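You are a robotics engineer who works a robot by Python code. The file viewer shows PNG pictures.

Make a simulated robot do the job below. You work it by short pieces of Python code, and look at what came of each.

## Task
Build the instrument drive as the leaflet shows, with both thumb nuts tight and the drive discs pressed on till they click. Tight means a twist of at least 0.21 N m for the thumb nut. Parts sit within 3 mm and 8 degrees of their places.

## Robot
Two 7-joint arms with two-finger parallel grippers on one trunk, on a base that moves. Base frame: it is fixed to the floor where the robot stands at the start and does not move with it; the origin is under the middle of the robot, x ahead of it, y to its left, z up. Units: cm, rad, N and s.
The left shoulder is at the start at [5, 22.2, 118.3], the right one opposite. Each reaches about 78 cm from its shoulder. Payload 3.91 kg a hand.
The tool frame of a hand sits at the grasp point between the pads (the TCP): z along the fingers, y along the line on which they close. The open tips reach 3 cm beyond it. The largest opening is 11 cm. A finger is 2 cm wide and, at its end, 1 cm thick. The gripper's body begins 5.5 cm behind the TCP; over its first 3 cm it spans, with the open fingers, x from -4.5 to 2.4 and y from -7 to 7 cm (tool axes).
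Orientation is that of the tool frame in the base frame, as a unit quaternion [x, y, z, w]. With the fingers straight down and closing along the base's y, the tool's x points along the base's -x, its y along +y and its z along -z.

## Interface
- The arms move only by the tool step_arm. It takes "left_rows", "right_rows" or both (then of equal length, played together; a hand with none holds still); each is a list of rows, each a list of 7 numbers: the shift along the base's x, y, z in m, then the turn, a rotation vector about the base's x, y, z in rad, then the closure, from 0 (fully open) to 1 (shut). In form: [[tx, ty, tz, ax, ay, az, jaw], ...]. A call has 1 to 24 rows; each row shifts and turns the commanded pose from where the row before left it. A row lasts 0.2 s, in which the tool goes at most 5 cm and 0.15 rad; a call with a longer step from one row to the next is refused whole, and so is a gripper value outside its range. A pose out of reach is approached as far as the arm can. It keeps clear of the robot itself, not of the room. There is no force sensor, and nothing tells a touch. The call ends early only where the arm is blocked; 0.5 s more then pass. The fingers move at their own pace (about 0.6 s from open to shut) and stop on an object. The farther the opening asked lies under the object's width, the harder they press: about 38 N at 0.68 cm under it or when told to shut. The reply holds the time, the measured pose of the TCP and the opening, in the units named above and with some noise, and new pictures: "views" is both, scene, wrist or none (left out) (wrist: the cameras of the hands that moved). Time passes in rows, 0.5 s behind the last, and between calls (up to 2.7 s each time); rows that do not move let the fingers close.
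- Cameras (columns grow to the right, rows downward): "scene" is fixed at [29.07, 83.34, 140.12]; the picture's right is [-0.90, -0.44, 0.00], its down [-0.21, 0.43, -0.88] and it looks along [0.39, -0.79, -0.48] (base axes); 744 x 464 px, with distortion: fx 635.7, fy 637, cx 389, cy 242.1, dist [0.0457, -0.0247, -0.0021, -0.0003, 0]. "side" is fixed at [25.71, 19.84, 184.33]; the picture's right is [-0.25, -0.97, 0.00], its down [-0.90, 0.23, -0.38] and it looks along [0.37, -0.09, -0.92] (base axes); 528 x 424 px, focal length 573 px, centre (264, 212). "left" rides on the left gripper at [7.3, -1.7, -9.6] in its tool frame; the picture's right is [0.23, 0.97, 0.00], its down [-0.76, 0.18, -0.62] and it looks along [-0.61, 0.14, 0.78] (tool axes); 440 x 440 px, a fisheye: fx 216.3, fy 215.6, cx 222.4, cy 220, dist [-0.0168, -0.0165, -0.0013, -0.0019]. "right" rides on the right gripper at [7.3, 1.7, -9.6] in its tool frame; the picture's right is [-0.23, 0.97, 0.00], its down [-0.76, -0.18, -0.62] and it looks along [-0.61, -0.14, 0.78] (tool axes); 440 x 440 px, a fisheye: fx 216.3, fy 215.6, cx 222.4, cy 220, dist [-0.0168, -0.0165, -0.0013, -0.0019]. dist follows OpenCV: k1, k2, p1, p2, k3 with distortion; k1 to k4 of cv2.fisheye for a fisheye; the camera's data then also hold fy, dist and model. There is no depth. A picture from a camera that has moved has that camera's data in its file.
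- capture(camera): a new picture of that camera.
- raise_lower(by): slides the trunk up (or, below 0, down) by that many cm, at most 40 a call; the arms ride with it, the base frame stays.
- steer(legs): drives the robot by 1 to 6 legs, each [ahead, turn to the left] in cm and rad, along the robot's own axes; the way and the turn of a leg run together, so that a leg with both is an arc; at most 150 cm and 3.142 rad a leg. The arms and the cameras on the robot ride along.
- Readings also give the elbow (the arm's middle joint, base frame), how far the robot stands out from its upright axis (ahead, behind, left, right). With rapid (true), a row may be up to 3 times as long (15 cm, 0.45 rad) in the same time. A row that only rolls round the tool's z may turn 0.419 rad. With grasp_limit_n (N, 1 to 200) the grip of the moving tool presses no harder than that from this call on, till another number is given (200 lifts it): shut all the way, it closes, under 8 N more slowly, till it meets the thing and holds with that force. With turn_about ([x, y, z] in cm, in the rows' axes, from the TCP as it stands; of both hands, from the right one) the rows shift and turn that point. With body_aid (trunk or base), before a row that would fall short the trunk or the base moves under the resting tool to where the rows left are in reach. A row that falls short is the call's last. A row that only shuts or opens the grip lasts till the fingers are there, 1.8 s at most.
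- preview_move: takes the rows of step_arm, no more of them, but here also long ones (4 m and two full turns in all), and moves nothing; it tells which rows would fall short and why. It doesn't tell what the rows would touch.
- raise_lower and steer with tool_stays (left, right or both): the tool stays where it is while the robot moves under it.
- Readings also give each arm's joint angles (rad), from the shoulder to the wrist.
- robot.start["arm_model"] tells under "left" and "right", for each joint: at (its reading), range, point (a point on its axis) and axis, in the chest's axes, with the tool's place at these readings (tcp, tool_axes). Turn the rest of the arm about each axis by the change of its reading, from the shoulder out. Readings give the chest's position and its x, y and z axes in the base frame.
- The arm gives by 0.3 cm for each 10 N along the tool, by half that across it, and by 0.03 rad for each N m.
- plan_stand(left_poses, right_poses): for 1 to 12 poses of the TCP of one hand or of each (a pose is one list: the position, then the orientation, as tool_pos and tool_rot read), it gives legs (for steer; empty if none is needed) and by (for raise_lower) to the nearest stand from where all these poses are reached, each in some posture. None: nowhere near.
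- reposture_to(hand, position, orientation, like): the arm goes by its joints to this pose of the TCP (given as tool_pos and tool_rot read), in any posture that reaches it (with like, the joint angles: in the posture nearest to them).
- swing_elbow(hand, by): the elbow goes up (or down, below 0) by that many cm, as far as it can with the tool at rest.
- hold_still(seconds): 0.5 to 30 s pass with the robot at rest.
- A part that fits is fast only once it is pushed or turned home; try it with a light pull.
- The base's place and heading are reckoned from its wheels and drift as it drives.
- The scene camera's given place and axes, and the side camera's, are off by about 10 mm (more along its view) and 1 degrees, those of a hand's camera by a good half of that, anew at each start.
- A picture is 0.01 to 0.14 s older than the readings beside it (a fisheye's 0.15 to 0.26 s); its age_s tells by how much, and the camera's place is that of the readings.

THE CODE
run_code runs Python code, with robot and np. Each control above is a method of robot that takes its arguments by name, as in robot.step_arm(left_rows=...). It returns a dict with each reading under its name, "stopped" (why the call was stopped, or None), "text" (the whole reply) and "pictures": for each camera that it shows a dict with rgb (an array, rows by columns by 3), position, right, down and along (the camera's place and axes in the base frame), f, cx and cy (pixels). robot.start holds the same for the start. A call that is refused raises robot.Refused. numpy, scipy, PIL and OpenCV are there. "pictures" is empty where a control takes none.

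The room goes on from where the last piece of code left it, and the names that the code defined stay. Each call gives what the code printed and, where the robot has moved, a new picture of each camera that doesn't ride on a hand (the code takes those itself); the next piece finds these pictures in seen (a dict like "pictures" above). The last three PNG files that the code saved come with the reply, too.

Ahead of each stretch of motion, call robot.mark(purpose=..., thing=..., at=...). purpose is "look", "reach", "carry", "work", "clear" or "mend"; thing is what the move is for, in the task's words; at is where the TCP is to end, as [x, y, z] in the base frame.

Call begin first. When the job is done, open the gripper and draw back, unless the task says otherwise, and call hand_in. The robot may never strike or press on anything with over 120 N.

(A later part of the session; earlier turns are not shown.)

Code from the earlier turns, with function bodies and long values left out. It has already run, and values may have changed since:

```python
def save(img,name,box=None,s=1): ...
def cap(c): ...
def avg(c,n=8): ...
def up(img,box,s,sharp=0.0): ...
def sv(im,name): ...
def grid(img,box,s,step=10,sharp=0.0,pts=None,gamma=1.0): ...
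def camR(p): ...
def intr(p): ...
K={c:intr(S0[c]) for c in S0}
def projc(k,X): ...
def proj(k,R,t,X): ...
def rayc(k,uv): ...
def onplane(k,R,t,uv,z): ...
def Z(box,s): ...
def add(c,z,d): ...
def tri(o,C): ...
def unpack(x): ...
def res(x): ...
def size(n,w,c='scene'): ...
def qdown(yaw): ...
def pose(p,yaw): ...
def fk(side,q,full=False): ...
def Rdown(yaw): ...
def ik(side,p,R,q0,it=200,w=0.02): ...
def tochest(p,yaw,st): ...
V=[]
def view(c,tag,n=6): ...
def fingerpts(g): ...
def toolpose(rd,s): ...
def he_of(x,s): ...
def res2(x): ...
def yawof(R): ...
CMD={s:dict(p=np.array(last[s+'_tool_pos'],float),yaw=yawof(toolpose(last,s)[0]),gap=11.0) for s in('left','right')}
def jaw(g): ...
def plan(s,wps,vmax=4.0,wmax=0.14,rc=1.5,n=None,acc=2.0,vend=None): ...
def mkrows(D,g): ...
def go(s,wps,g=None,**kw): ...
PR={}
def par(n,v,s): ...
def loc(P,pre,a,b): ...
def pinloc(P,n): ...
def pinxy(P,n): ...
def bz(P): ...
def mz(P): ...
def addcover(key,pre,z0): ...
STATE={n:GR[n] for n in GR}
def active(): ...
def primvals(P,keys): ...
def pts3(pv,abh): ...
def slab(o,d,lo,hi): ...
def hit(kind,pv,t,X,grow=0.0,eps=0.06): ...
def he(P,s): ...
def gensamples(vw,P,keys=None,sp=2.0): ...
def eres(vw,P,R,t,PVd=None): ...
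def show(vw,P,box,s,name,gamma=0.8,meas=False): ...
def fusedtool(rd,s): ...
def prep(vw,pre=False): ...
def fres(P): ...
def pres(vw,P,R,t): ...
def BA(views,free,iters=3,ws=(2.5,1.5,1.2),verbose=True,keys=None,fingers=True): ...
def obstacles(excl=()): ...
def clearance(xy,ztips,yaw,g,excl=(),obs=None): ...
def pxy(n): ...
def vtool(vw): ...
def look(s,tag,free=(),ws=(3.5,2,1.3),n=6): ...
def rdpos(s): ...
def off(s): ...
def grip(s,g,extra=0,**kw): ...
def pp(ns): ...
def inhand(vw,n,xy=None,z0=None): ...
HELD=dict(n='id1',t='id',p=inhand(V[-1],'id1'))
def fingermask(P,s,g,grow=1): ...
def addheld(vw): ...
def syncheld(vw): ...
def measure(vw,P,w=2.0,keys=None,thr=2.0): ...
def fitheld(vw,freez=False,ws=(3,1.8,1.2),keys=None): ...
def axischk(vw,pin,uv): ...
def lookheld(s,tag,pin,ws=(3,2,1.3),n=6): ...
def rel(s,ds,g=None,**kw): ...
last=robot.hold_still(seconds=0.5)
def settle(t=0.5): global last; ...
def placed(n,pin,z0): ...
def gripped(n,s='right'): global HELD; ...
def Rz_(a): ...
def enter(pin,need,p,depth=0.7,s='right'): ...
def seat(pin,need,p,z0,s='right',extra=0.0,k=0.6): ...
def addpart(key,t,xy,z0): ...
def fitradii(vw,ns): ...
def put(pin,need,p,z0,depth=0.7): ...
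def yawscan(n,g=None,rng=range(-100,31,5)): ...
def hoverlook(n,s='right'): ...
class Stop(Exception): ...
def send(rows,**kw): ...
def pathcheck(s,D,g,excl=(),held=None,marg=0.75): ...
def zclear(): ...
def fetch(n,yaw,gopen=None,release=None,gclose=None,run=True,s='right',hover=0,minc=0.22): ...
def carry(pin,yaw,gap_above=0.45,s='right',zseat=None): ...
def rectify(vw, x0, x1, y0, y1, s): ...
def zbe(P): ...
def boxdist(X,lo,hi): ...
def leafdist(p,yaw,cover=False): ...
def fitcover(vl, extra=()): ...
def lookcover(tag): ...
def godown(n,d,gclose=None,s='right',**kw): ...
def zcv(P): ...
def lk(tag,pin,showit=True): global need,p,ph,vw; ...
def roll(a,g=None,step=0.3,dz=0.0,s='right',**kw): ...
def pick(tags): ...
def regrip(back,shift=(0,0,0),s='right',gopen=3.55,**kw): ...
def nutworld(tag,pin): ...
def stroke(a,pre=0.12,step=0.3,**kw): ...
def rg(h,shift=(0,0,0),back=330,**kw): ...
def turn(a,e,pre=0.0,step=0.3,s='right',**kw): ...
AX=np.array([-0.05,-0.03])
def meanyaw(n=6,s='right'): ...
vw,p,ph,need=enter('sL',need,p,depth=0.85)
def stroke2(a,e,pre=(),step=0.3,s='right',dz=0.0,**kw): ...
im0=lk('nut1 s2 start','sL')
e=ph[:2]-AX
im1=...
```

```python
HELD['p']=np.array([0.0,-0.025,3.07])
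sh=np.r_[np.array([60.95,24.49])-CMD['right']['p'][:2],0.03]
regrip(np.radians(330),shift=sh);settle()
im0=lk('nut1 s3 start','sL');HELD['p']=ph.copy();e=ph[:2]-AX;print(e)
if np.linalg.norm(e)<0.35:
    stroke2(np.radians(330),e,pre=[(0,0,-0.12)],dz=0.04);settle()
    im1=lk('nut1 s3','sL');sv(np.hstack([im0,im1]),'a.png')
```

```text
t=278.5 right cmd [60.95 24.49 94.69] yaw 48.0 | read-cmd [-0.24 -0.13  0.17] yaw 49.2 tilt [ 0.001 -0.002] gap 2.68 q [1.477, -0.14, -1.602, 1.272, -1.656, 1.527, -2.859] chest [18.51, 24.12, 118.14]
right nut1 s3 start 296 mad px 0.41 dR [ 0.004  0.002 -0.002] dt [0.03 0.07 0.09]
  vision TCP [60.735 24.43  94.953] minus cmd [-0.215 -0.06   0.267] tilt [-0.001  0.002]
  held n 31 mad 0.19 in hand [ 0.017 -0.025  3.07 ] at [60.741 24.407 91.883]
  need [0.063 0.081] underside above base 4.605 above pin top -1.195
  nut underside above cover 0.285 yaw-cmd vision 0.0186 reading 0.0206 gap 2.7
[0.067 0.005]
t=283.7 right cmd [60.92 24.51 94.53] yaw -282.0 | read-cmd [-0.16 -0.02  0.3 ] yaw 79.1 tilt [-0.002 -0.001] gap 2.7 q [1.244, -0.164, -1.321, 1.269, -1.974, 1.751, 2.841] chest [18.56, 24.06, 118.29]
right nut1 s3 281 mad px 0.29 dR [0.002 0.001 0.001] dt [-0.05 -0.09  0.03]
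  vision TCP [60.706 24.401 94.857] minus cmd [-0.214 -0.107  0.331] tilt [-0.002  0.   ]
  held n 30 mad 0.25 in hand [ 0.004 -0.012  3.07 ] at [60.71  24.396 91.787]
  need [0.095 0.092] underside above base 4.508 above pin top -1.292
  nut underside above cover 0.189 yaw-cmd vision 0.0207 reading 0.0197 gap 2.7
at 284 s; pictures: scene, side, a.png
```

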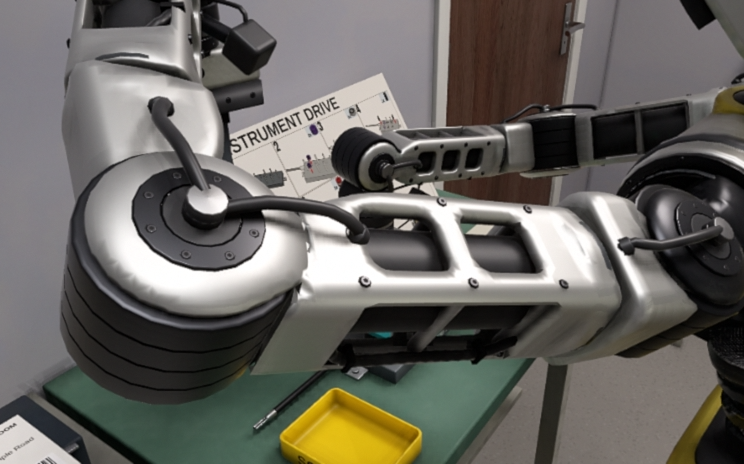

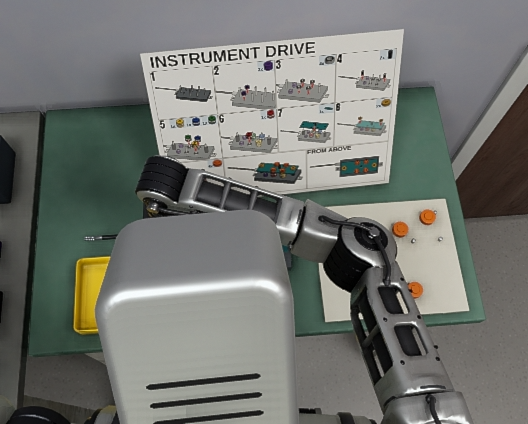

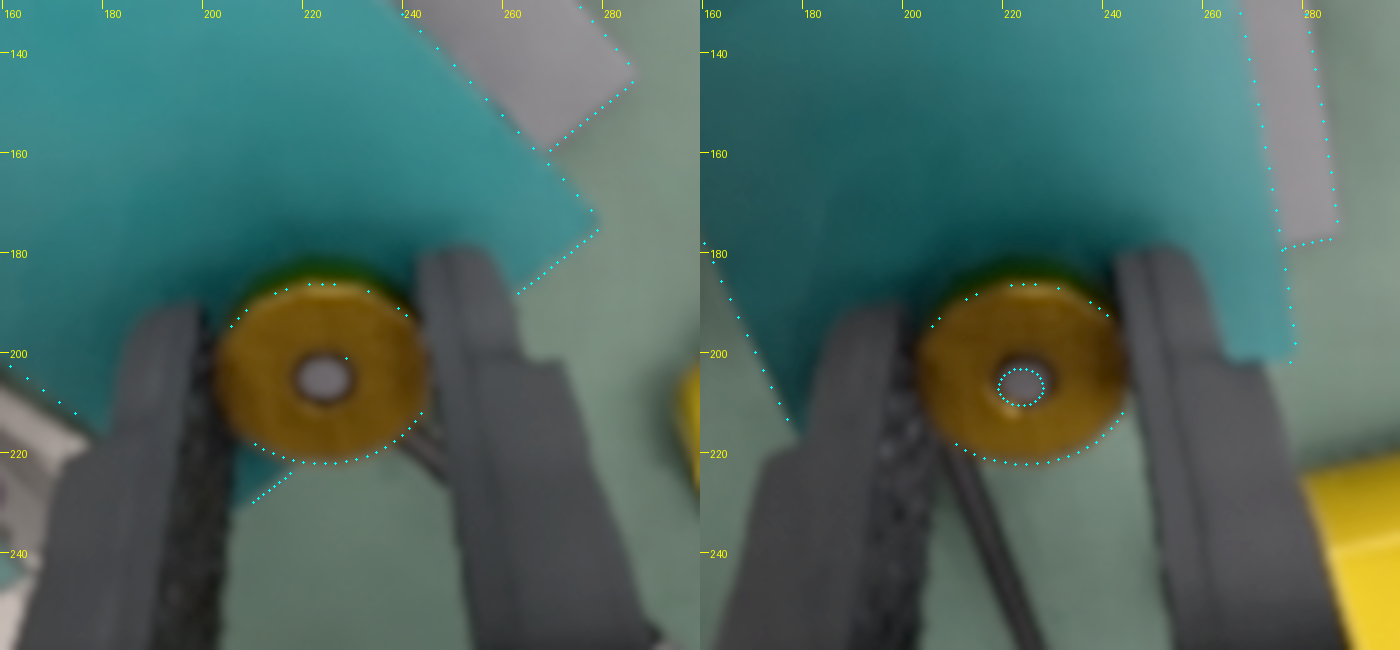

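```python
sh=np.r_[np.array([60.93,24.47])-CMD['right']['p'][:2],0.06]
regrip(np.radians(330),shift=sh);settle()
im0=lk('nut1 s4 start','sL');HELD['p']=ph.copy();e=ph[:2]-AX;print(e)
if np.linalg.norm(e)<0.35:
    stroke2(np.radians(330),e,pre=[(0,0,-0.11)],dz=0.04);settle()
    im1=lk('nut1 s4','sL');sv(np.hstack([im0,im1]),'a.png')
```

```text
t=289.0 right cmd [60.93 24.47 94.59] yaw 48.0 | read-cmd [-0.13 -0.06  0.33] yaw 49.0 tilt [-0.001  0.002] gap 2.69 q [1.473, -0.134, -1.597, 1.278, -1.658, 1.527, -2.859] chest [18.45, 24.09, 118.26]
right nut1 s4 start 311 mad px 0.39 dR [0.003 0.002 0.001] dt [-0.1  -0.02 -0.02]
  vision TCP [60.7   24.388 94.902] minus cmd [-0.23  -0.082  0.316] tilt [-0.003  0.005]
  held n 29 mad 0.20 in hand [-0.021 -0.009  3.07 ] at [60.711 24.412 91.832]
  need [0.093 0.076] underside above base 4.553 above pin top -1.247
  nut underside above cover 0.234 yaw-cmd vision 0.0186 reading 0.0180 gap 2.68
[0.029 0.021]
t=294.1 right cmd [60.92 24.49 94.44] yaw -282.0 | read-cmd [-0.22  0.    0.32] yaw 79.4 tilt [ 0.002 -0.006] gap 2.68 q [1.243, -0.162, -1.323, 1.276, -1.977, 1.751, 2.838] chest [18.53, 24.03, 118.26]
right nut1 s4 283 mad px 0.26 dR [0.002 0.001 0.002] dt [-0.01 -0.16  0.03]
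  vision TCP [60.686 24.331 94.794] minus cmd [-0.236 -0.156  0.358] tilt [ 0.002 -0.004]
  held n 33 mad 0.37 in hand [-0.029  0.004  3.07 ] at [60.691 24.349 91.724]
  need [0.113 0.139] underside above base 4.445 above pin top -1.355
  nut underside above cover 0.125 yaw-cmd vision 0.0242 reading 0.0225 gap 2.68
at 295 s; pictures: scene, side, a.png
```

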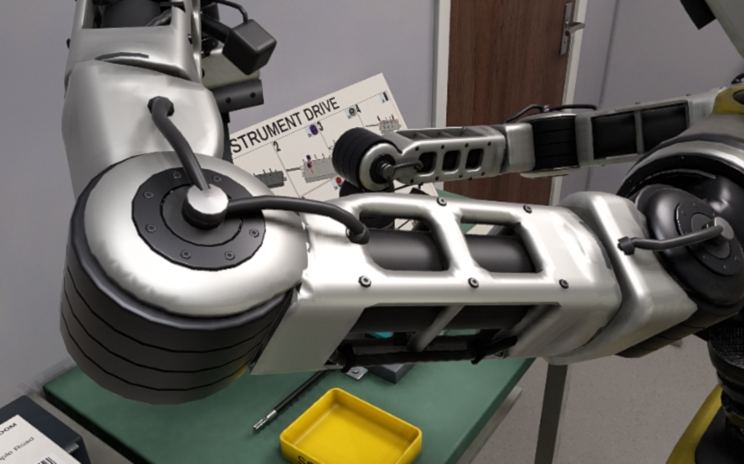

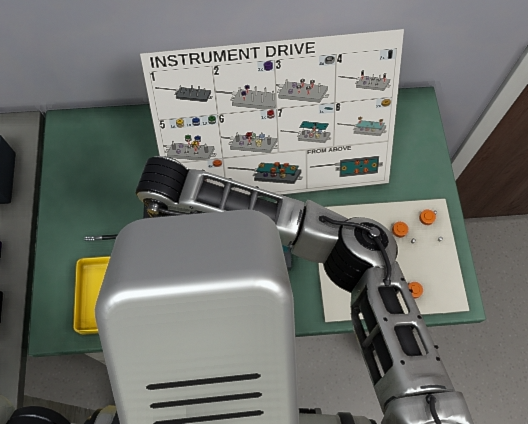

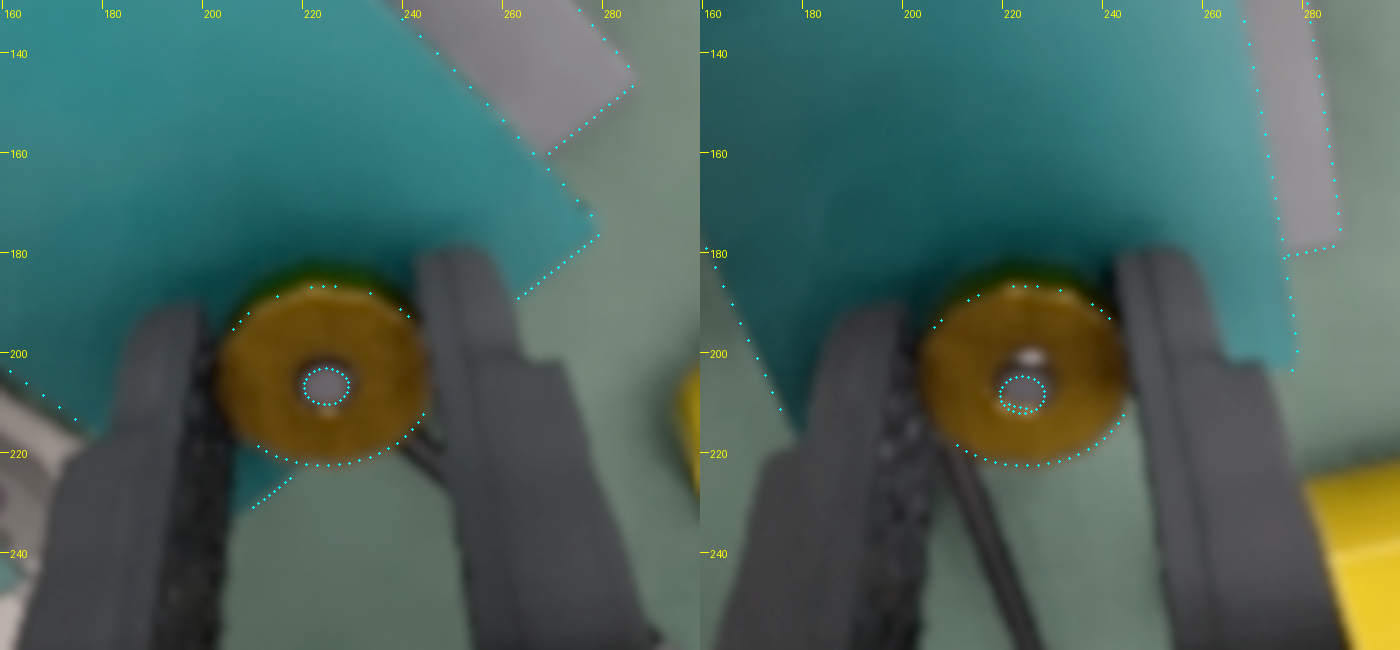

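```python
def openlook(tag,g=3.55):
    global vw
    yb=yawof(vtool(vw)[0]);qb=last['right_joint angles'][6]
    grip('right',g);settle()
    v=view('right',tag);prep(v);v['cmd']=CMD['right']['p'].copy();BA([v],[],ws=(3,2,1.3),fingers=False);Rt,tt=vtool(v)
    d=np.angle(np.exp(1j*(yb-yawof(Rt))));print('spring back %.4f rad = %.2f N m; q7 change %.4f'%(d,d/0.03,last['right_joint angles'][6]-qb),'TCP-cmd',(tt-v['cmd']).round(3));vw=v;return d
dsp=openlook('nut1 open4')
```

```text
t=295.1 right cmd [60.92 24.49 94.44] yaw -282.0 | read-cmd [-0.22  0.    0.32] yaw 79.3 tilt [ 0.002 -0.006] gap 3.61 q [1.244, -0.162, -1.323, 1.276, -1.977, 1.751, 2.84] chest [18.53, 24.03, 118.26]
right nut1 open4 290 mad px 0.34 dR [0.004 0.    0.002] dt [-0.01 -0.16  0.06]
spring back 0.0003 rad = 0.01 N m; q7 change 0.0000 TCP-cmd [-0.234 -0.157  0.382]
at 296 s; pictures: scene, side
```

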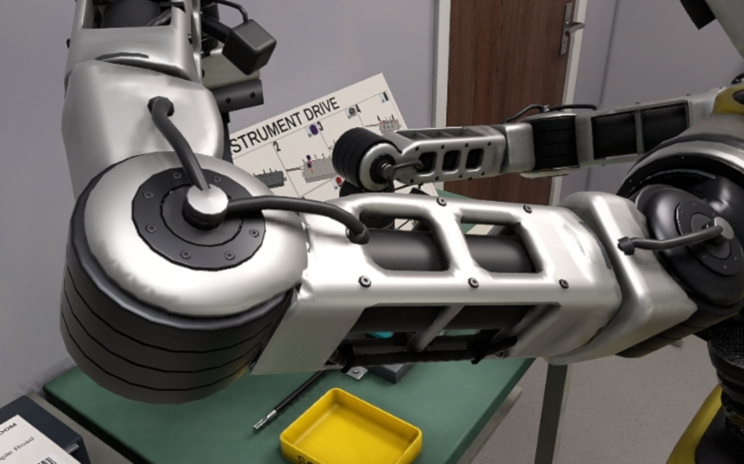

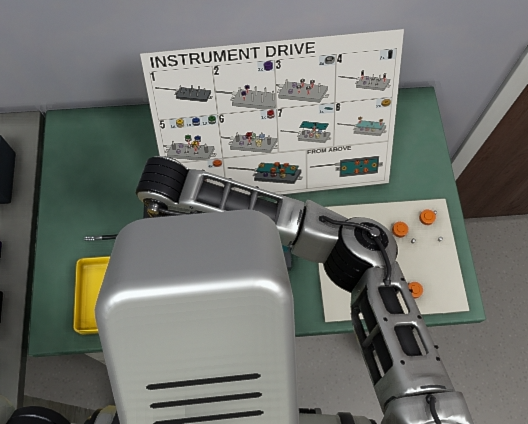

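```python
def rewind(back,shift=(0,0,0),s='right',gopen=3.55,**kw):
    rows=mkrows([np.r_[shift,0.14]],gopen)
    a=back-0.14-0.14;n=int(np.ceil(a/0.41));rows+=mkrows([(0,0,0,a/n)]*n+[(0,0,0,0.14),(0,0,0,0)],gopen)+[[0,0,0,0,0,0,jaw(1.9)]]
    return send({s:rows},**kw)
rewind(np.radians(330),shift=(0.0,0.0,0.0));settle()
im0=lk('nut1 s5 start','sL');HELD['p']=ph.copy();e=ph[:2]-AX;print(e)
if np.linalg.norm(e)<0.35:
    turn(np.radians(140),e,pre=0.08);settle()
    im1=lk('nut1 s5 a','sL');sv(np.hstack([im0,im1]),'a.png')
```

```text
t=299.9 right cmd [60.92 24.49 94.44] yaw 48.0 | read-cmd [-0.24  0.02  0.36] yaw 49.2 tilt [ 0.007 -0.001] gap 2.71 q [1.473, -0.136, -1.607, 1.278, -1.662, 1.52, -2.857] chest [18.53, 24.03, 118.3]
right nut1 s5 start 309 mad px 0.37 dR [0.003 0.003 0.   ] dt [-0.01 -0.11  0.03]
  vision TCP [60.671 24.402 94.832] minus cmd [-0.25  -0.084  0.397] tilt [0.004 0.001]
  held n 29 mad 0.23 in hand [ 0.017 -0.011  3.07 ] at [60.682 24.386 91.762]
  need [0.123 0.102] underside above base 4.484 above pin top -1.316
  nut underside above cover 0.164 yaw-cmd vision 0.0208 reading 0.0206 gap 2.72
[0.067 0.019]
t=302.8 right cmd [60.84 24.38 94.36] yaw -92.0 | read-cmd [-0.12 -0.    0.47] yaw -91.0 tilt [0.006 0.003] gap 2.73 q [1.407, -0.131, -1.534, 1.283, -1.745, 1.576, -0.422] chest [18.38, 24.12, 118.5]
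right nut1 s5 a 138 mad px 0.28 dR [-0.     0.001 -0.002] dt [ 0.02  0.01 -0.08]
  vision TCP [60.744 24.387 94.747] minus cmd [-0.098  0.004  0.392] tilt [0.004 0.004]
  held n 21 mad 0.37 in hand [ 0.192 -0.061  3.07 ] at [60.699 24.592 91.677]
  need [ 0.106 -0.104] underside above base 4.399 above pin top -1.401
  nut underside above cover 0.079 yaw-cmd vision 0.0127 reading 0.0151 gap 2.68
at 303 s; pictures: scene, side, a.png
```

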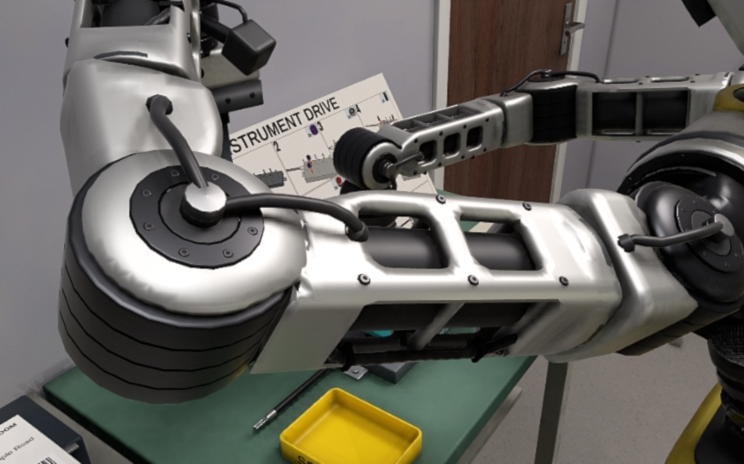

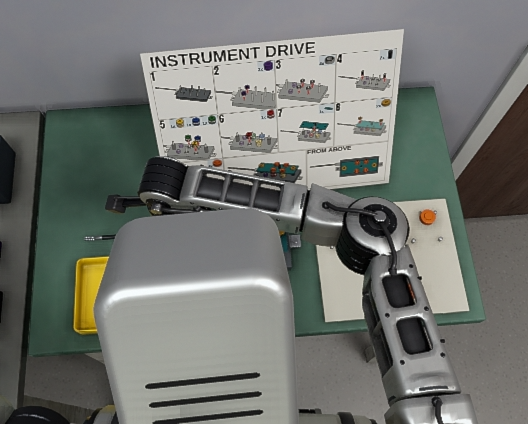

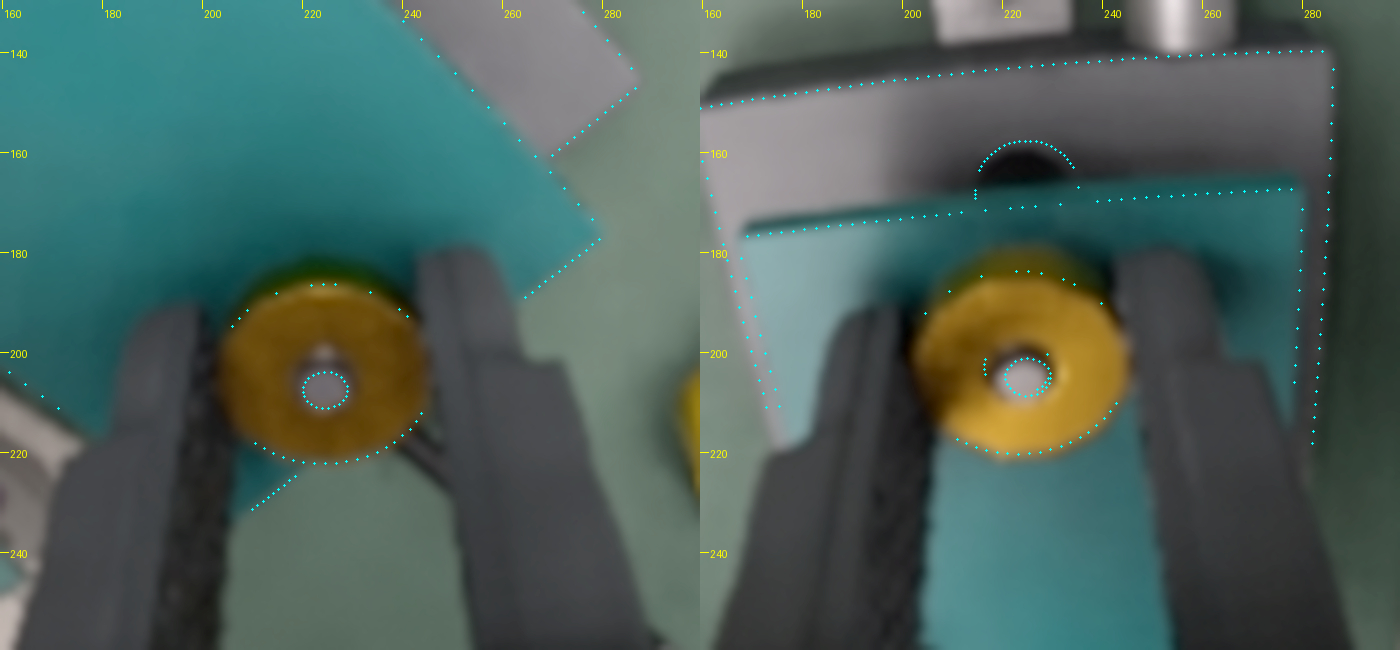

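```python
HELD['p']=ph.copy();e=ph[:2]-AX
turn(np.radians(12),e,step=0.11,grasp_limit_n=26);g1=last['right_finger_gap'];settle()
im1=lk('nut1 s5 b','sL');sv(im1,'a.png');print(g1,last['right_joint angles'])
```

```text
t=304.0 right cmd [60.79 24.38 94.36] yaw -104.0 | read-cmd [-0.1  -0.02  0.44] yaw -102.6 tilt [ 0.003 -0.   ] gap 2.67 q [1.401, -0.133, -1.529, 1.283, -1.754, 1.583, -0.218] chest [18.38, 24.11, 118.49]
right nut1 s5 b 163 mad px 0.29 dR [-0.     0.001 -0.002] dt [ 0.03  0.02 -0.05]
  vision TCP [60.718 24.377 94.746] minus cmd [-0.072 -0.006  0.39 ] tilt [0.004 0.001]
  held n 18 mad 0.26 in hand [ 0.212 -0.043  3.071] at [60.735 24.595 91.675]
  need [ 0.07  -0.107] underside above base 4.397 above pin top -1.403
  nut underside above cover 0.077 yaw-cmd vision 0.0203 reading 0.0218 gap 2.63
2.67 [1.401, -0.131, -1.529, 1.283, -1.754, 1.583, -0.216]
at 304 s; pictures: scene, side, a.png
```

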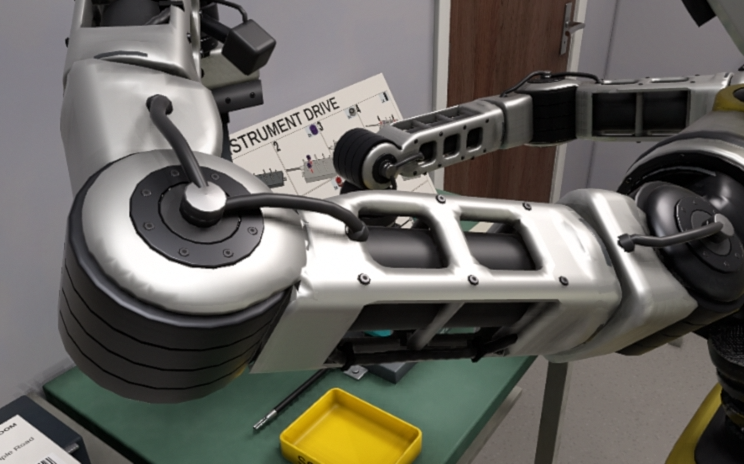

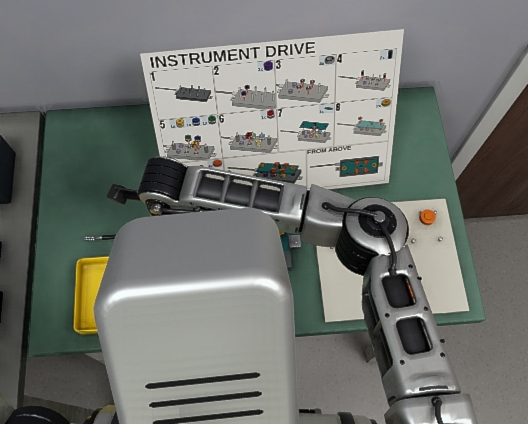

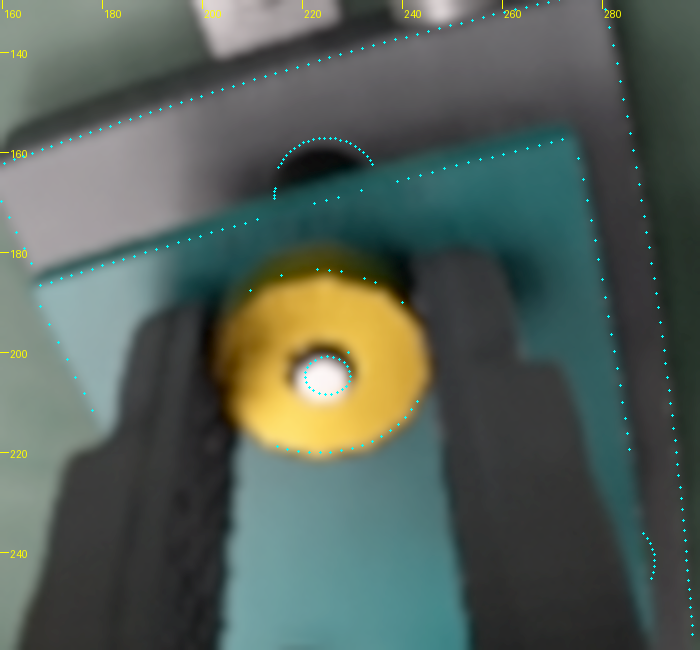

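```python
turn(np.radians(12),e,step=0.11);g1=last['right_finger_gap'];settle()
im1=lk('nut1 s5 c','sL');sv(im1,'a.png');print(g1,last['right_joint angles'])
```

```text
t=305.2 right cmd [60.74 24.39 94.36] yaw -116.0 | read-cmd [-0.07 -0.02  0.43] yaw -114.7 tilt [0.006 0.002] gap 2.67 q [1.396, -0.133, -1.52, 1.283, -1.761, 1.588, -0.01] chest [18.39, 24.11, 118.5]
right nut1 s5 c 186 mad px 0.35 dR [ 0.001  0.001 -0.003] dt [ 0.04  0.01 -0.08]
  vision TCP [60.707 24.385 94.711] minus cmd [-0.034 -0.01   0.355] tilt [ 0.001 -0.   ]
  held n 18 mad 0.35 in hand [ 0.153 -0.111  3.07 ] at [60.675 24.57  91.64 ]
  need [ 0.129 -0.082] underside above base 4.362 above pin top -1.438
  nut underside above cover 0.042 yaw-cmd vision 0.0193 reading 0.0218 gap 2.67
2.67 [1.396, -0.131, -1.52, 1.283, -1.761, 1.588, -0.007]
at 306 s; pictures: scene, side, a.png
```

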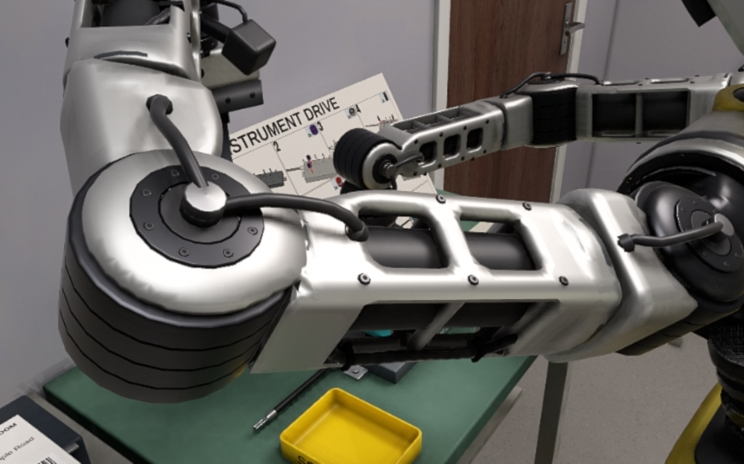

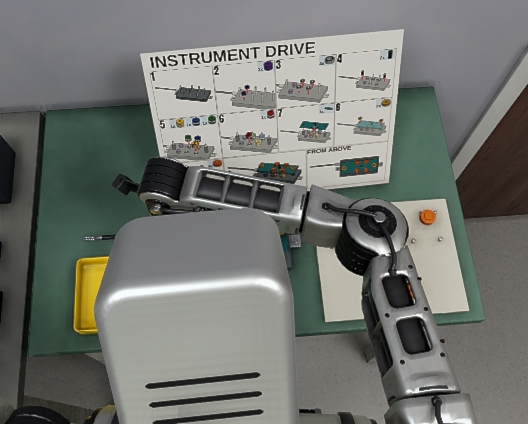

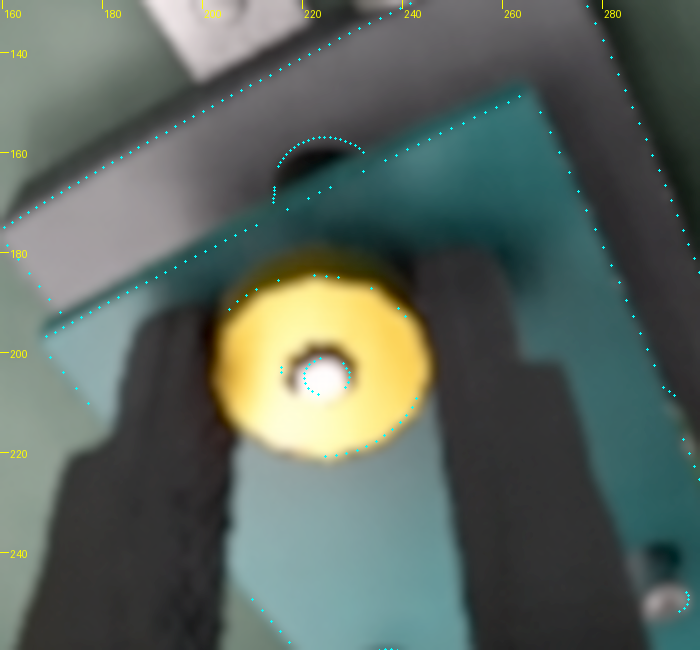

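```python
turn(np.radians(20),e,step=0.12);g1=last['right_finger_gap'];settle()
im1=lk('nut1 s5 d','sL');sv(im1,'a.png');print(g1,last['right_joint angles'])
```

```text
t=306.8 right cmd [60.67 24.44 94.36] yaw -136.0 | read-cmd [-0.22 -0.15  0.38] yaw -135.1 tilt [0. 0.] gap 2.66 q [1.384, -0.133, -1.508, 1.283, -1.773, 1.602, 0.344] chest [18.37, 24.09, 118.5]
right nut1 s5 d 211 mad px 0.35 dR [-0.001 -0.002 -0.001] dt [ 0.09  0.07 -0.06]
  vision TCP [60.542 24.364 94.678] minus cmd [-0.124 -0.071  0.323] tilt [ 0.    -0.002]
  held n 11 mad 0.23 in hand [ 0.117 -0.044  3.071] at [60.594 24.473 91.607]
  need [0.21  0.015] underside above base 4.329 above pin top -1.471
  nut underside above cover 0.009 yaw-cmd vision 0.0156 reading 0.0161 gap 2.66
2.66 [1.384, -0.133, -1.508, 1.283, -1.772, 1.602, 0.344]
at 307 s; pictures: scene, side, a.png
```

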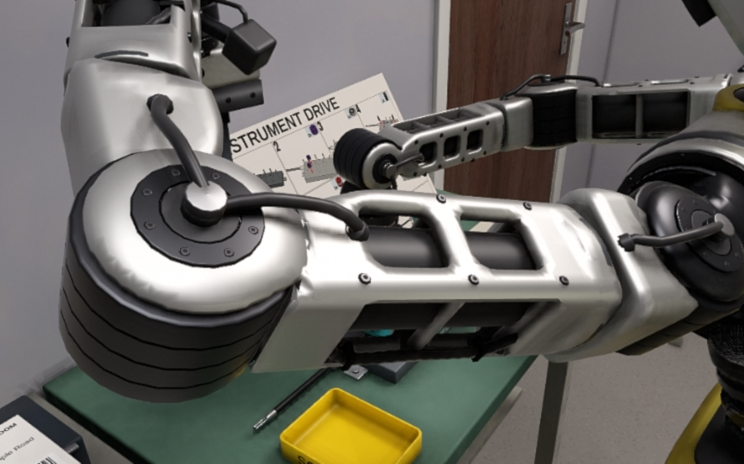

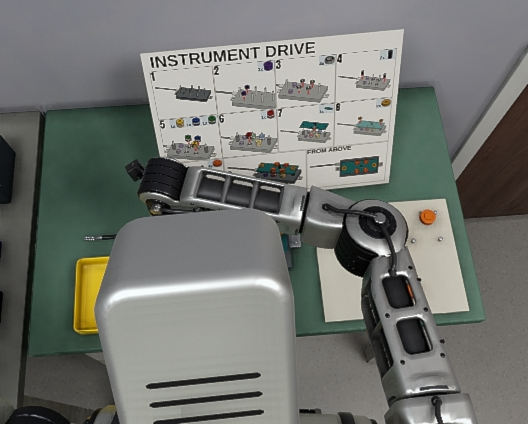

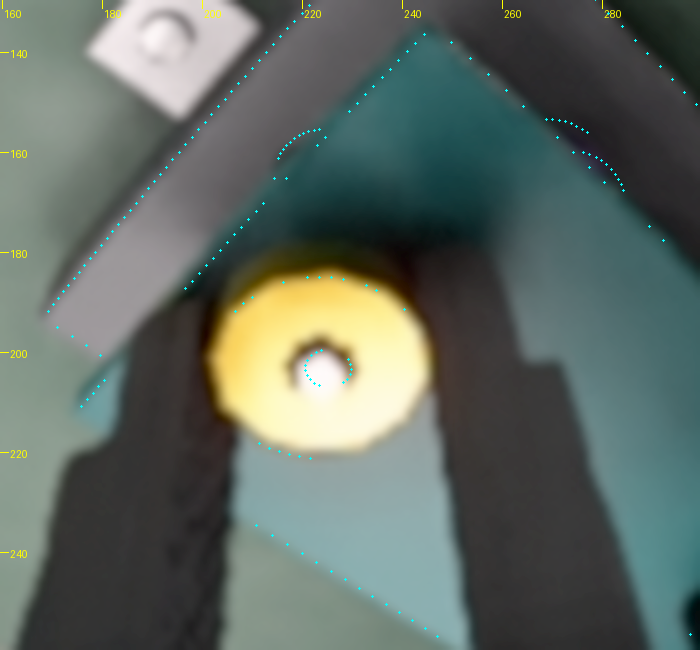

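```python
from scipy.ndimage import map_coordinates,gaussian_filter1d
def topdown(v,c,z,half=1.9,N=380,toolax=False):
    u=np.linspace(-half,half,N);A,B=np.meshgrid(u,u)
    if toolax:
        Rt,_=vtool(v);ex=Rt[:2,0];ey=Rt[:2,1]
        X=np.c_[c[0]-B.ravel()*ex[0]+A.ravel()*ey[0],c[1]-B.ravel()*ex[1]+A.ravel()*ey[1],np.full(N*N,z)]
    else: X=np.c_[c[0]-B.ravel(),c[1]-A.ravel(),np.full(N*N,z)]
    uv=proj(v,v['R'],v['t'],X);uv=uv[0] if isinstance(uv,tuple) else uv
    return np.stack([map_coordinates(v['f32'][...,k],[uv[:,1],uv[:,0]],order=3).reshape(N,N) for k in range(3)],-1)
ims=[]
for i in (100,101,102,103,104):
    im=topdown(V[i],pinxy(PR,'sL'),zcv(PR)+1.38,N=300,toolax=True);ims.append(np.clip(im/np.percentile(im,99),0,1)**0.8*255)
ims2=[]
for i in (83,84,85,86,87):
    im=topdown(V[i],pinxy(PR,'sR'),zcv(PR)+1.38,N=300,toolax=True);ims2.append(np.clip(im/np.percentile(im,99),0,1)**0.8*255)
sv(np.vstack([np.hstack(ims),np.hstack(ims2)]).astype(np.uint8),'a.png')
```

```text
Traceback (most recent call last):
  File "code111", line 12, in <module>
    im=topdown(V[i],pinxy(PR,'sL'),zcv(PR)+1.38,N=300,toolax=True);ims.append(np.clip(im/np.percentile(im,99),0,1)**0.8*255)
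  File "code111", line 8, in topdown
    uv=proj(v,v['R'],v['t'],X);uv=uv[0] if isinstance(uv,tuple) else uv
  File "code7", line 22, in proj
    def proj(k,R,t,X): return projc(k,(np.atleast_2d(X)-t)@R)
                              ~~~~~^^^^^^^^^^^^^^^^^^^^^^^^^^
  File "code7", line 21, in projc
    return np.stack([k['fx']*x+k['cx'],k['fy']*y+k['cy']],1)
                     ~^^^^^^
KeyError: 'fx'
at 307 s; pictures: none, as the robot has not moved
```

```python
def topdown(v,c,z,half=1.9,N=380,toolax=False):
    u=np.linspace(-half,half,N);A,B=np.meshgrid(u,u)
    if toolax:
        Rt,_=vtool(v);ex=Rt[:2,0];ey=Rt[:2,1]
        X=np.c_[c[0]-B.ravel()*ex[0]+A.ravel()*ey[0],c[1]-B.ravel()*ex[1]+A.ravel()*ey[1],np.full(N*N,z)]
    else: X=np.c_[c[0]-B.ravel(),c[1]-A.ravel(),np.full(N*N,z)]
    uv=proj(K[v['cam']],v['R'],v['t'],X)
    return np.stack([map_coordinates(v['f32'][...,k],[uv[:,1],uv[:,0]],order=3).reshape(N,N) for k in range(3)],-1)
ims=[]
for i in (100,101,102,103,104):
    im=topdown(V[i],pinxy(PR,'sL'),zcv(PR)+1.38,N=300,toolax=True);ims.append(np.clip(im/np.percentile(im,99),0,1)**0.8*255)
ims2=[]
for i in (83,84,85,86,87):
    im=topdown(V[i],pinxy(PR,'sR'),zcv(PR)+1.38,N=300,toolax=True);ims2.append(np.clip(im/np.percentile(im,99),0,1)**0.8*255)
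sv(np.vstack([np.hstack(ims),np.hstack(ims2)]).astype(np.uint8),'a.png')
```

```text
at 307 s; pictures: a.png
```

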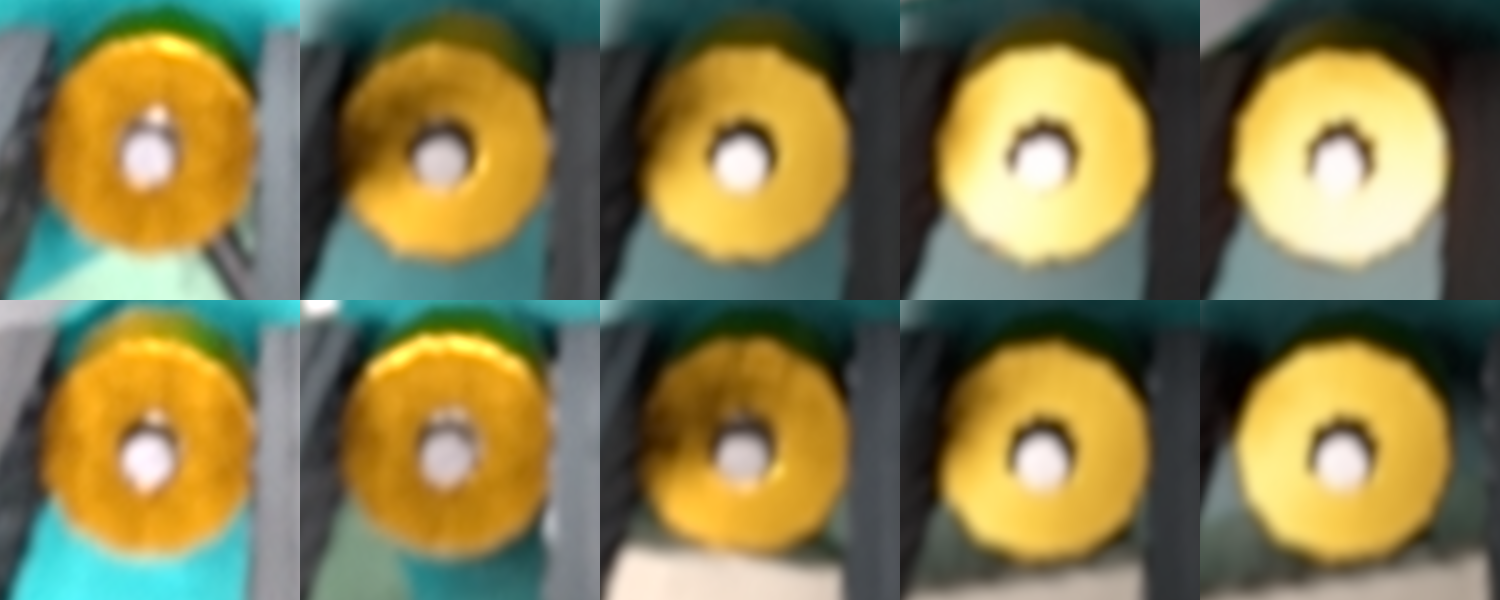

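```python
def polyphase(v,c,z,n=12):
    Rt,_=vtool(v);ya=np.arctan2(Rt[1,0],Rt[0,0])
    th=np.radians(np.r_[np.arange(-55,56,1.5),np.arange(125,236,1.5)]);rr=np.linspace(1.0,1.7,71);out=[]
    for t in th:
        X=np.c_[c[0]+rr*np.cos(ya+t),c[1]+rr*np.sin(ya+t),np.full(len(rr),z)];uv=proj(K['right'],v['R'],v['t'],X)
        I=map_coordinates(v['f32'][...,0],[uv[:,1],uv[:,0]],order=3);g=-np.gradient(gaussian_filter1d(I,2));w=np.clip(g-0.5*g.max(),0,None);out.append((w*rr).sum()/w.sum())
    r=np.array(out);res=[]
    half=len(th)//2
    A=np.zeros((len(th),8))
    for j,sl in enumerate((slice(0,half),slice(half,None))):
        u=th[sl]-th[sl].mean();A[sl,3*j]=1;A[sl,3*j+1]=u;A[sl,3*j+2]=u*u
    A[:,6]=np.cos(n*th);A[:,7]=np.sin(n*th);x=np.linalg.lstsq(A,r,rcond=None)[0]
    phs=np.degrees(np.arctan2(x[7],x[6]))/n
    return np.hypot(x[6],x[7]),phs,(phs+np.degrees(ya))%(360/n),np.std(r-A@x)
for i in (83,84,85,86,87):
    print(V[i]['tag'],np.round(polyphase(V[i],pinxy(PR,'sR'),zcv(PR)+1.38),3))
for i in (100,101,102,103,104):
    print(V[i]['tag'],np.round(polyphase(V[i],pinxy(PR,'sL'),zcv(PR)+1.38),3))
print([ (n,round(polyphase(V[103],pinxy(PR,'sL'),zcv(PR)+1.38,n)[0],3)) for n in (8,10,11,12,13,14,16)])
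```

```text
nut2 s5 start [  0.011 -14.524   2.094   0.022]
nut2 s5 a [  0.011 -14.834  21.801   0.01 ]
nut2 s5 b [ 0.008 13.981 11.06   0.026]
nut2 s5 c [ 0.013 -6.852  5.376  0.011]
nut2 open [ 0.013 -6.657  4.986  0.01 ]
nut1 s5 start [ 0.021 -9.449  9.745  0.047]
nut1 s5 a [0.014 6.481 5.207 0.015]
nut1 s5 b [ 0.018 14.789  1.951  0.013]
nut1 s5 c [  0.016 -10.092  25.013   0.012]
nut1 s5 d [ 0.005 12.936 27.831  0.014]
[(8, np.float64(0.001)), (10, np.float64(0.01)), (11, np.float64(0.012)), (12, np.float64(0.016)), (13, np.float64(0.008)), (14, np.float64(0.007)), (16, np.float64(0.004))]
at 307 s; pictures: none, as the robot has not moved
```

```python
turn(np.radians(9),e,step=0.1);settle()
im1=lk('nut1 s5 e','sL');print(np.round(polyphase(vw,pinxy(PR,'sL'),zcv(PR)+1.38),3),last['right_joint angles'])
r0=np.angle(np.exp(1j*(yawof(toolpose(last,'right')[0])-CMD['right']['yaw'])))
placed('nut1','sL',zcv)
robot.mark(purpose="clear",thing="thumb nut",at=[60.7,24.4,99.0])
dsp=openlook('nut1 open5');print(np.round(polyphase(vw,pinxy(PR,'sL'),zcv(PR)+1.38),3),last['right_joint angles'],r0-np.angle(np.exp(1j*(yawof(toolpose(last,'right')[0])-CMD['right']['yaw']))))
sv(np.hstack([im1,show(vw,PR,(160,130,300,260),5,None,gamma=0.7)]),'a.png')
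```

```text
t=308.0 right cmd [60.64 24.46 94.36] yaw -145.0 | read-cmd [-0.24 -0.15  0.38] yaw -143.2 tilt [ 0.005 -0.003] gap 2.66 q [1.381, -0.133, -1.504, 1.288, -1.782, 1.607, 0.492] chest [18.37, 24.09, 118.5]
right nut1 s5 e 274 mad px 0.56 dR [0.001 0.001 0.004] dt [ 0.05 -0.03 -0.06]
  vision TCP [60.454 24.276 94.677] minus cmd [-0.184 -0.185  0.322] tilt [ 0.001 -0.003]
  held n 16 mad 0.55 in hand [0.16  0.003 3.071] at [60.586 24.36  91.606]
  need [0.218 0.127] underside above base 4.328 above pin top -1.472
  nut underside above cover 0.008 yaw-cmd vision 0.0325 reading 0.0282 gap 2.65
[  0.01  -10.207  26.655   0.01 ] [1.381, -0.133, -1.504, 1.286, -1.782, 1.607, 0.494]
t=309.0 right cmd [60.64 24.46 94.36] yaw -145.0 | read-cmd [-0.24 -0.12  0.24] yaw -143.7 tilt [-0.004  0.005] gap 3.56 q [1.379, -0.131, -1.501, 1.288, -1.778, 1.604, 0.501] chest [18.35, 24.11, 118.5]
right nut1 open5 278 mad px 0.42 dR [-0.002  0.002  0.002] dt [-0.03  0.01 -0.01]
spring back 0.0063 rad = 0.21 N m; q7 change 0.0050 TCP-cmd [-0.282 -0.122  0.223]
[  0.012 -11.823  24.676   0.012] [1.379, -0.133, -1.501, 1.288, -1.778, 1.604, 0.499] 0.0044261103892910825
at 310 s; pictures: scene, side, a.png
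```

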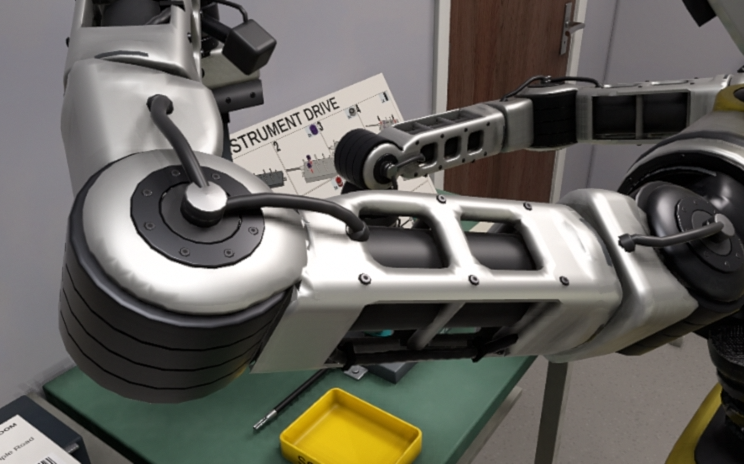

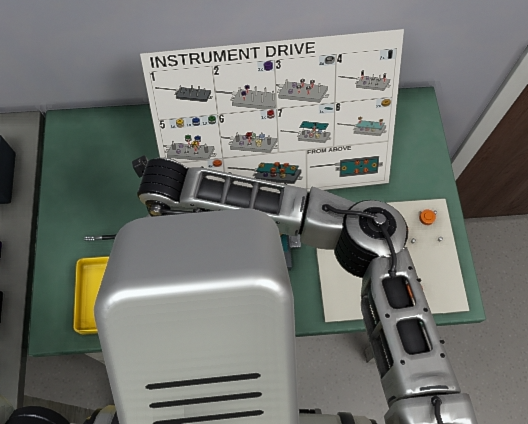

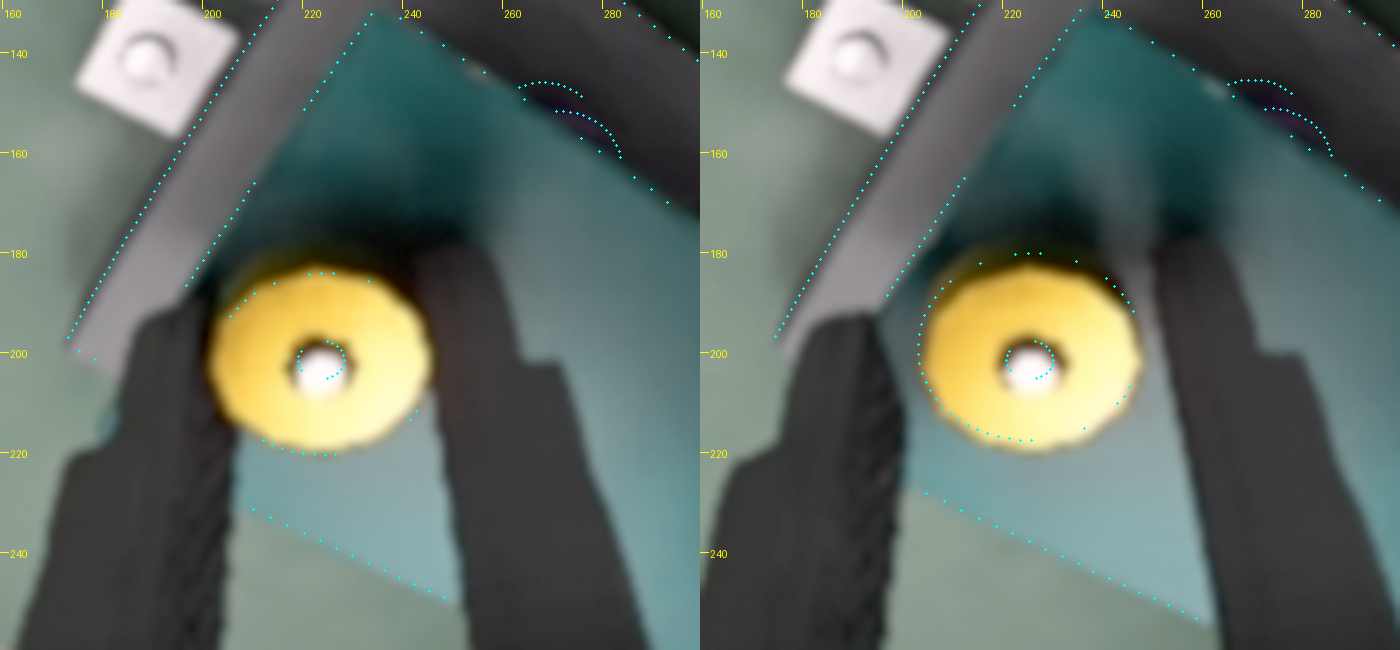

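```python
robot.mark(purpose="work",thing="thumb nut",at=[60.7,24.4,94.7])
sh=Rdown(CMD['right']['yaw'])@np.array([0.2,0.13,0]);sh[2]=0.1;print(sh)
send({'right':mkrows([np.r_[sh,0]],3.55)+[[0,0,0,0,0,0,jaw(1.9)]]},grasp_limit_n=200);settle()
HELD=dict(n='nut1',t='nu',p=np.array([0.0,-0.03,3.07]));del STATE['nut1']
im0=lk('nut1 s6 start','sL');print(np.round(polyphase(vw,p[:2],zcv(PR)+1.38),3),last['right_joint angles']);HELD['p']=ph.copy();e=ph[:2]-AX
turn(np.radians(14),e,step=0.1);settle()
im1=lk('nut1 s6 a','sL');print(np.round(polyphase(vw,p[:2],zcv(PR)+1.38),3),last['right_joint angles'])
sv(np.hstack([im0,im1]),'a.png')
```

```text
[0.238 0.008 0.1  ]
t=310.2 right cmd [60.88 24.47 94.46] yaw -145.0 | read-cmd [-0.13 -0.05  0.32] yaw -143.6 tilt [-0.003  0.003] gap 2.64 q [1.381, -0.136, -1.499, 1.274, -1.775, 1.606, 0.489] chest [18.33, 24.11, 118.49]
right nut1 s6 start 247 mad px 0.36 dR [ 0.001 -0.001 -0.   ] dt [0.03 0.01 0.11]
  vision TCP [60.78  24.432 94.892] minus cmd [-0.096 -0.038  0.436] tilt [-0.002  0.004]
  held n 9 mad 0.26 in hand [ 0.242 -0.014  3.07 ] at [60.961 24.6   91.822]
  need [-0.157 -0.112] underside above base 4.543 above pin top -1.257
  nut underside above cover 0.224 yaw-cmd vision 0.0218 reading 0.0219 gap 2.63
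[ 0.006 -9.099 27.152  0.012] [1.381, -0.136, -1.499, 1.276, -1.775, 1.607, 0.49]
t=311.7 right cmd [60.85 24.53 94.46] yaw -159.0 | read-cmd [-0.06  0.01  0.27] yaw -156.9 tilt [-0.005  0.003] gap 2.68 q [1.367, -0.14, -1.473, 1.271, -1.799, 1.628, 0.714] chest [18.55, 23.97, 118.34]
right nut1 s6 a 347 mad px 0.44 dR [ 0.003 -0.003 -0.002] dt [ 0.07 -0.08  0.13]
  vision TCP [60.863 24.462 94.856] minus cmd [ 0.016 -0.073  0.401] tilt [0.    0.005]
  held n 13 mad 0.19 in hand [0.114 0.042 3.07 ] at [60.985 24.482 91.787]
  need [-0.181  0.006] underside above base 4.508 above pin top -1.292
  nut underside above cover 0.188 yaw-cmd vision 0.0320 reading 0.0342 gap 2.68
[ 0.011 -3.061 19.774  0.014] [1.367, -0.141, -1.473, 1.269, -1.798, 1.628, 0.716]
at 312 s; pictures: scene, side, a.png
```

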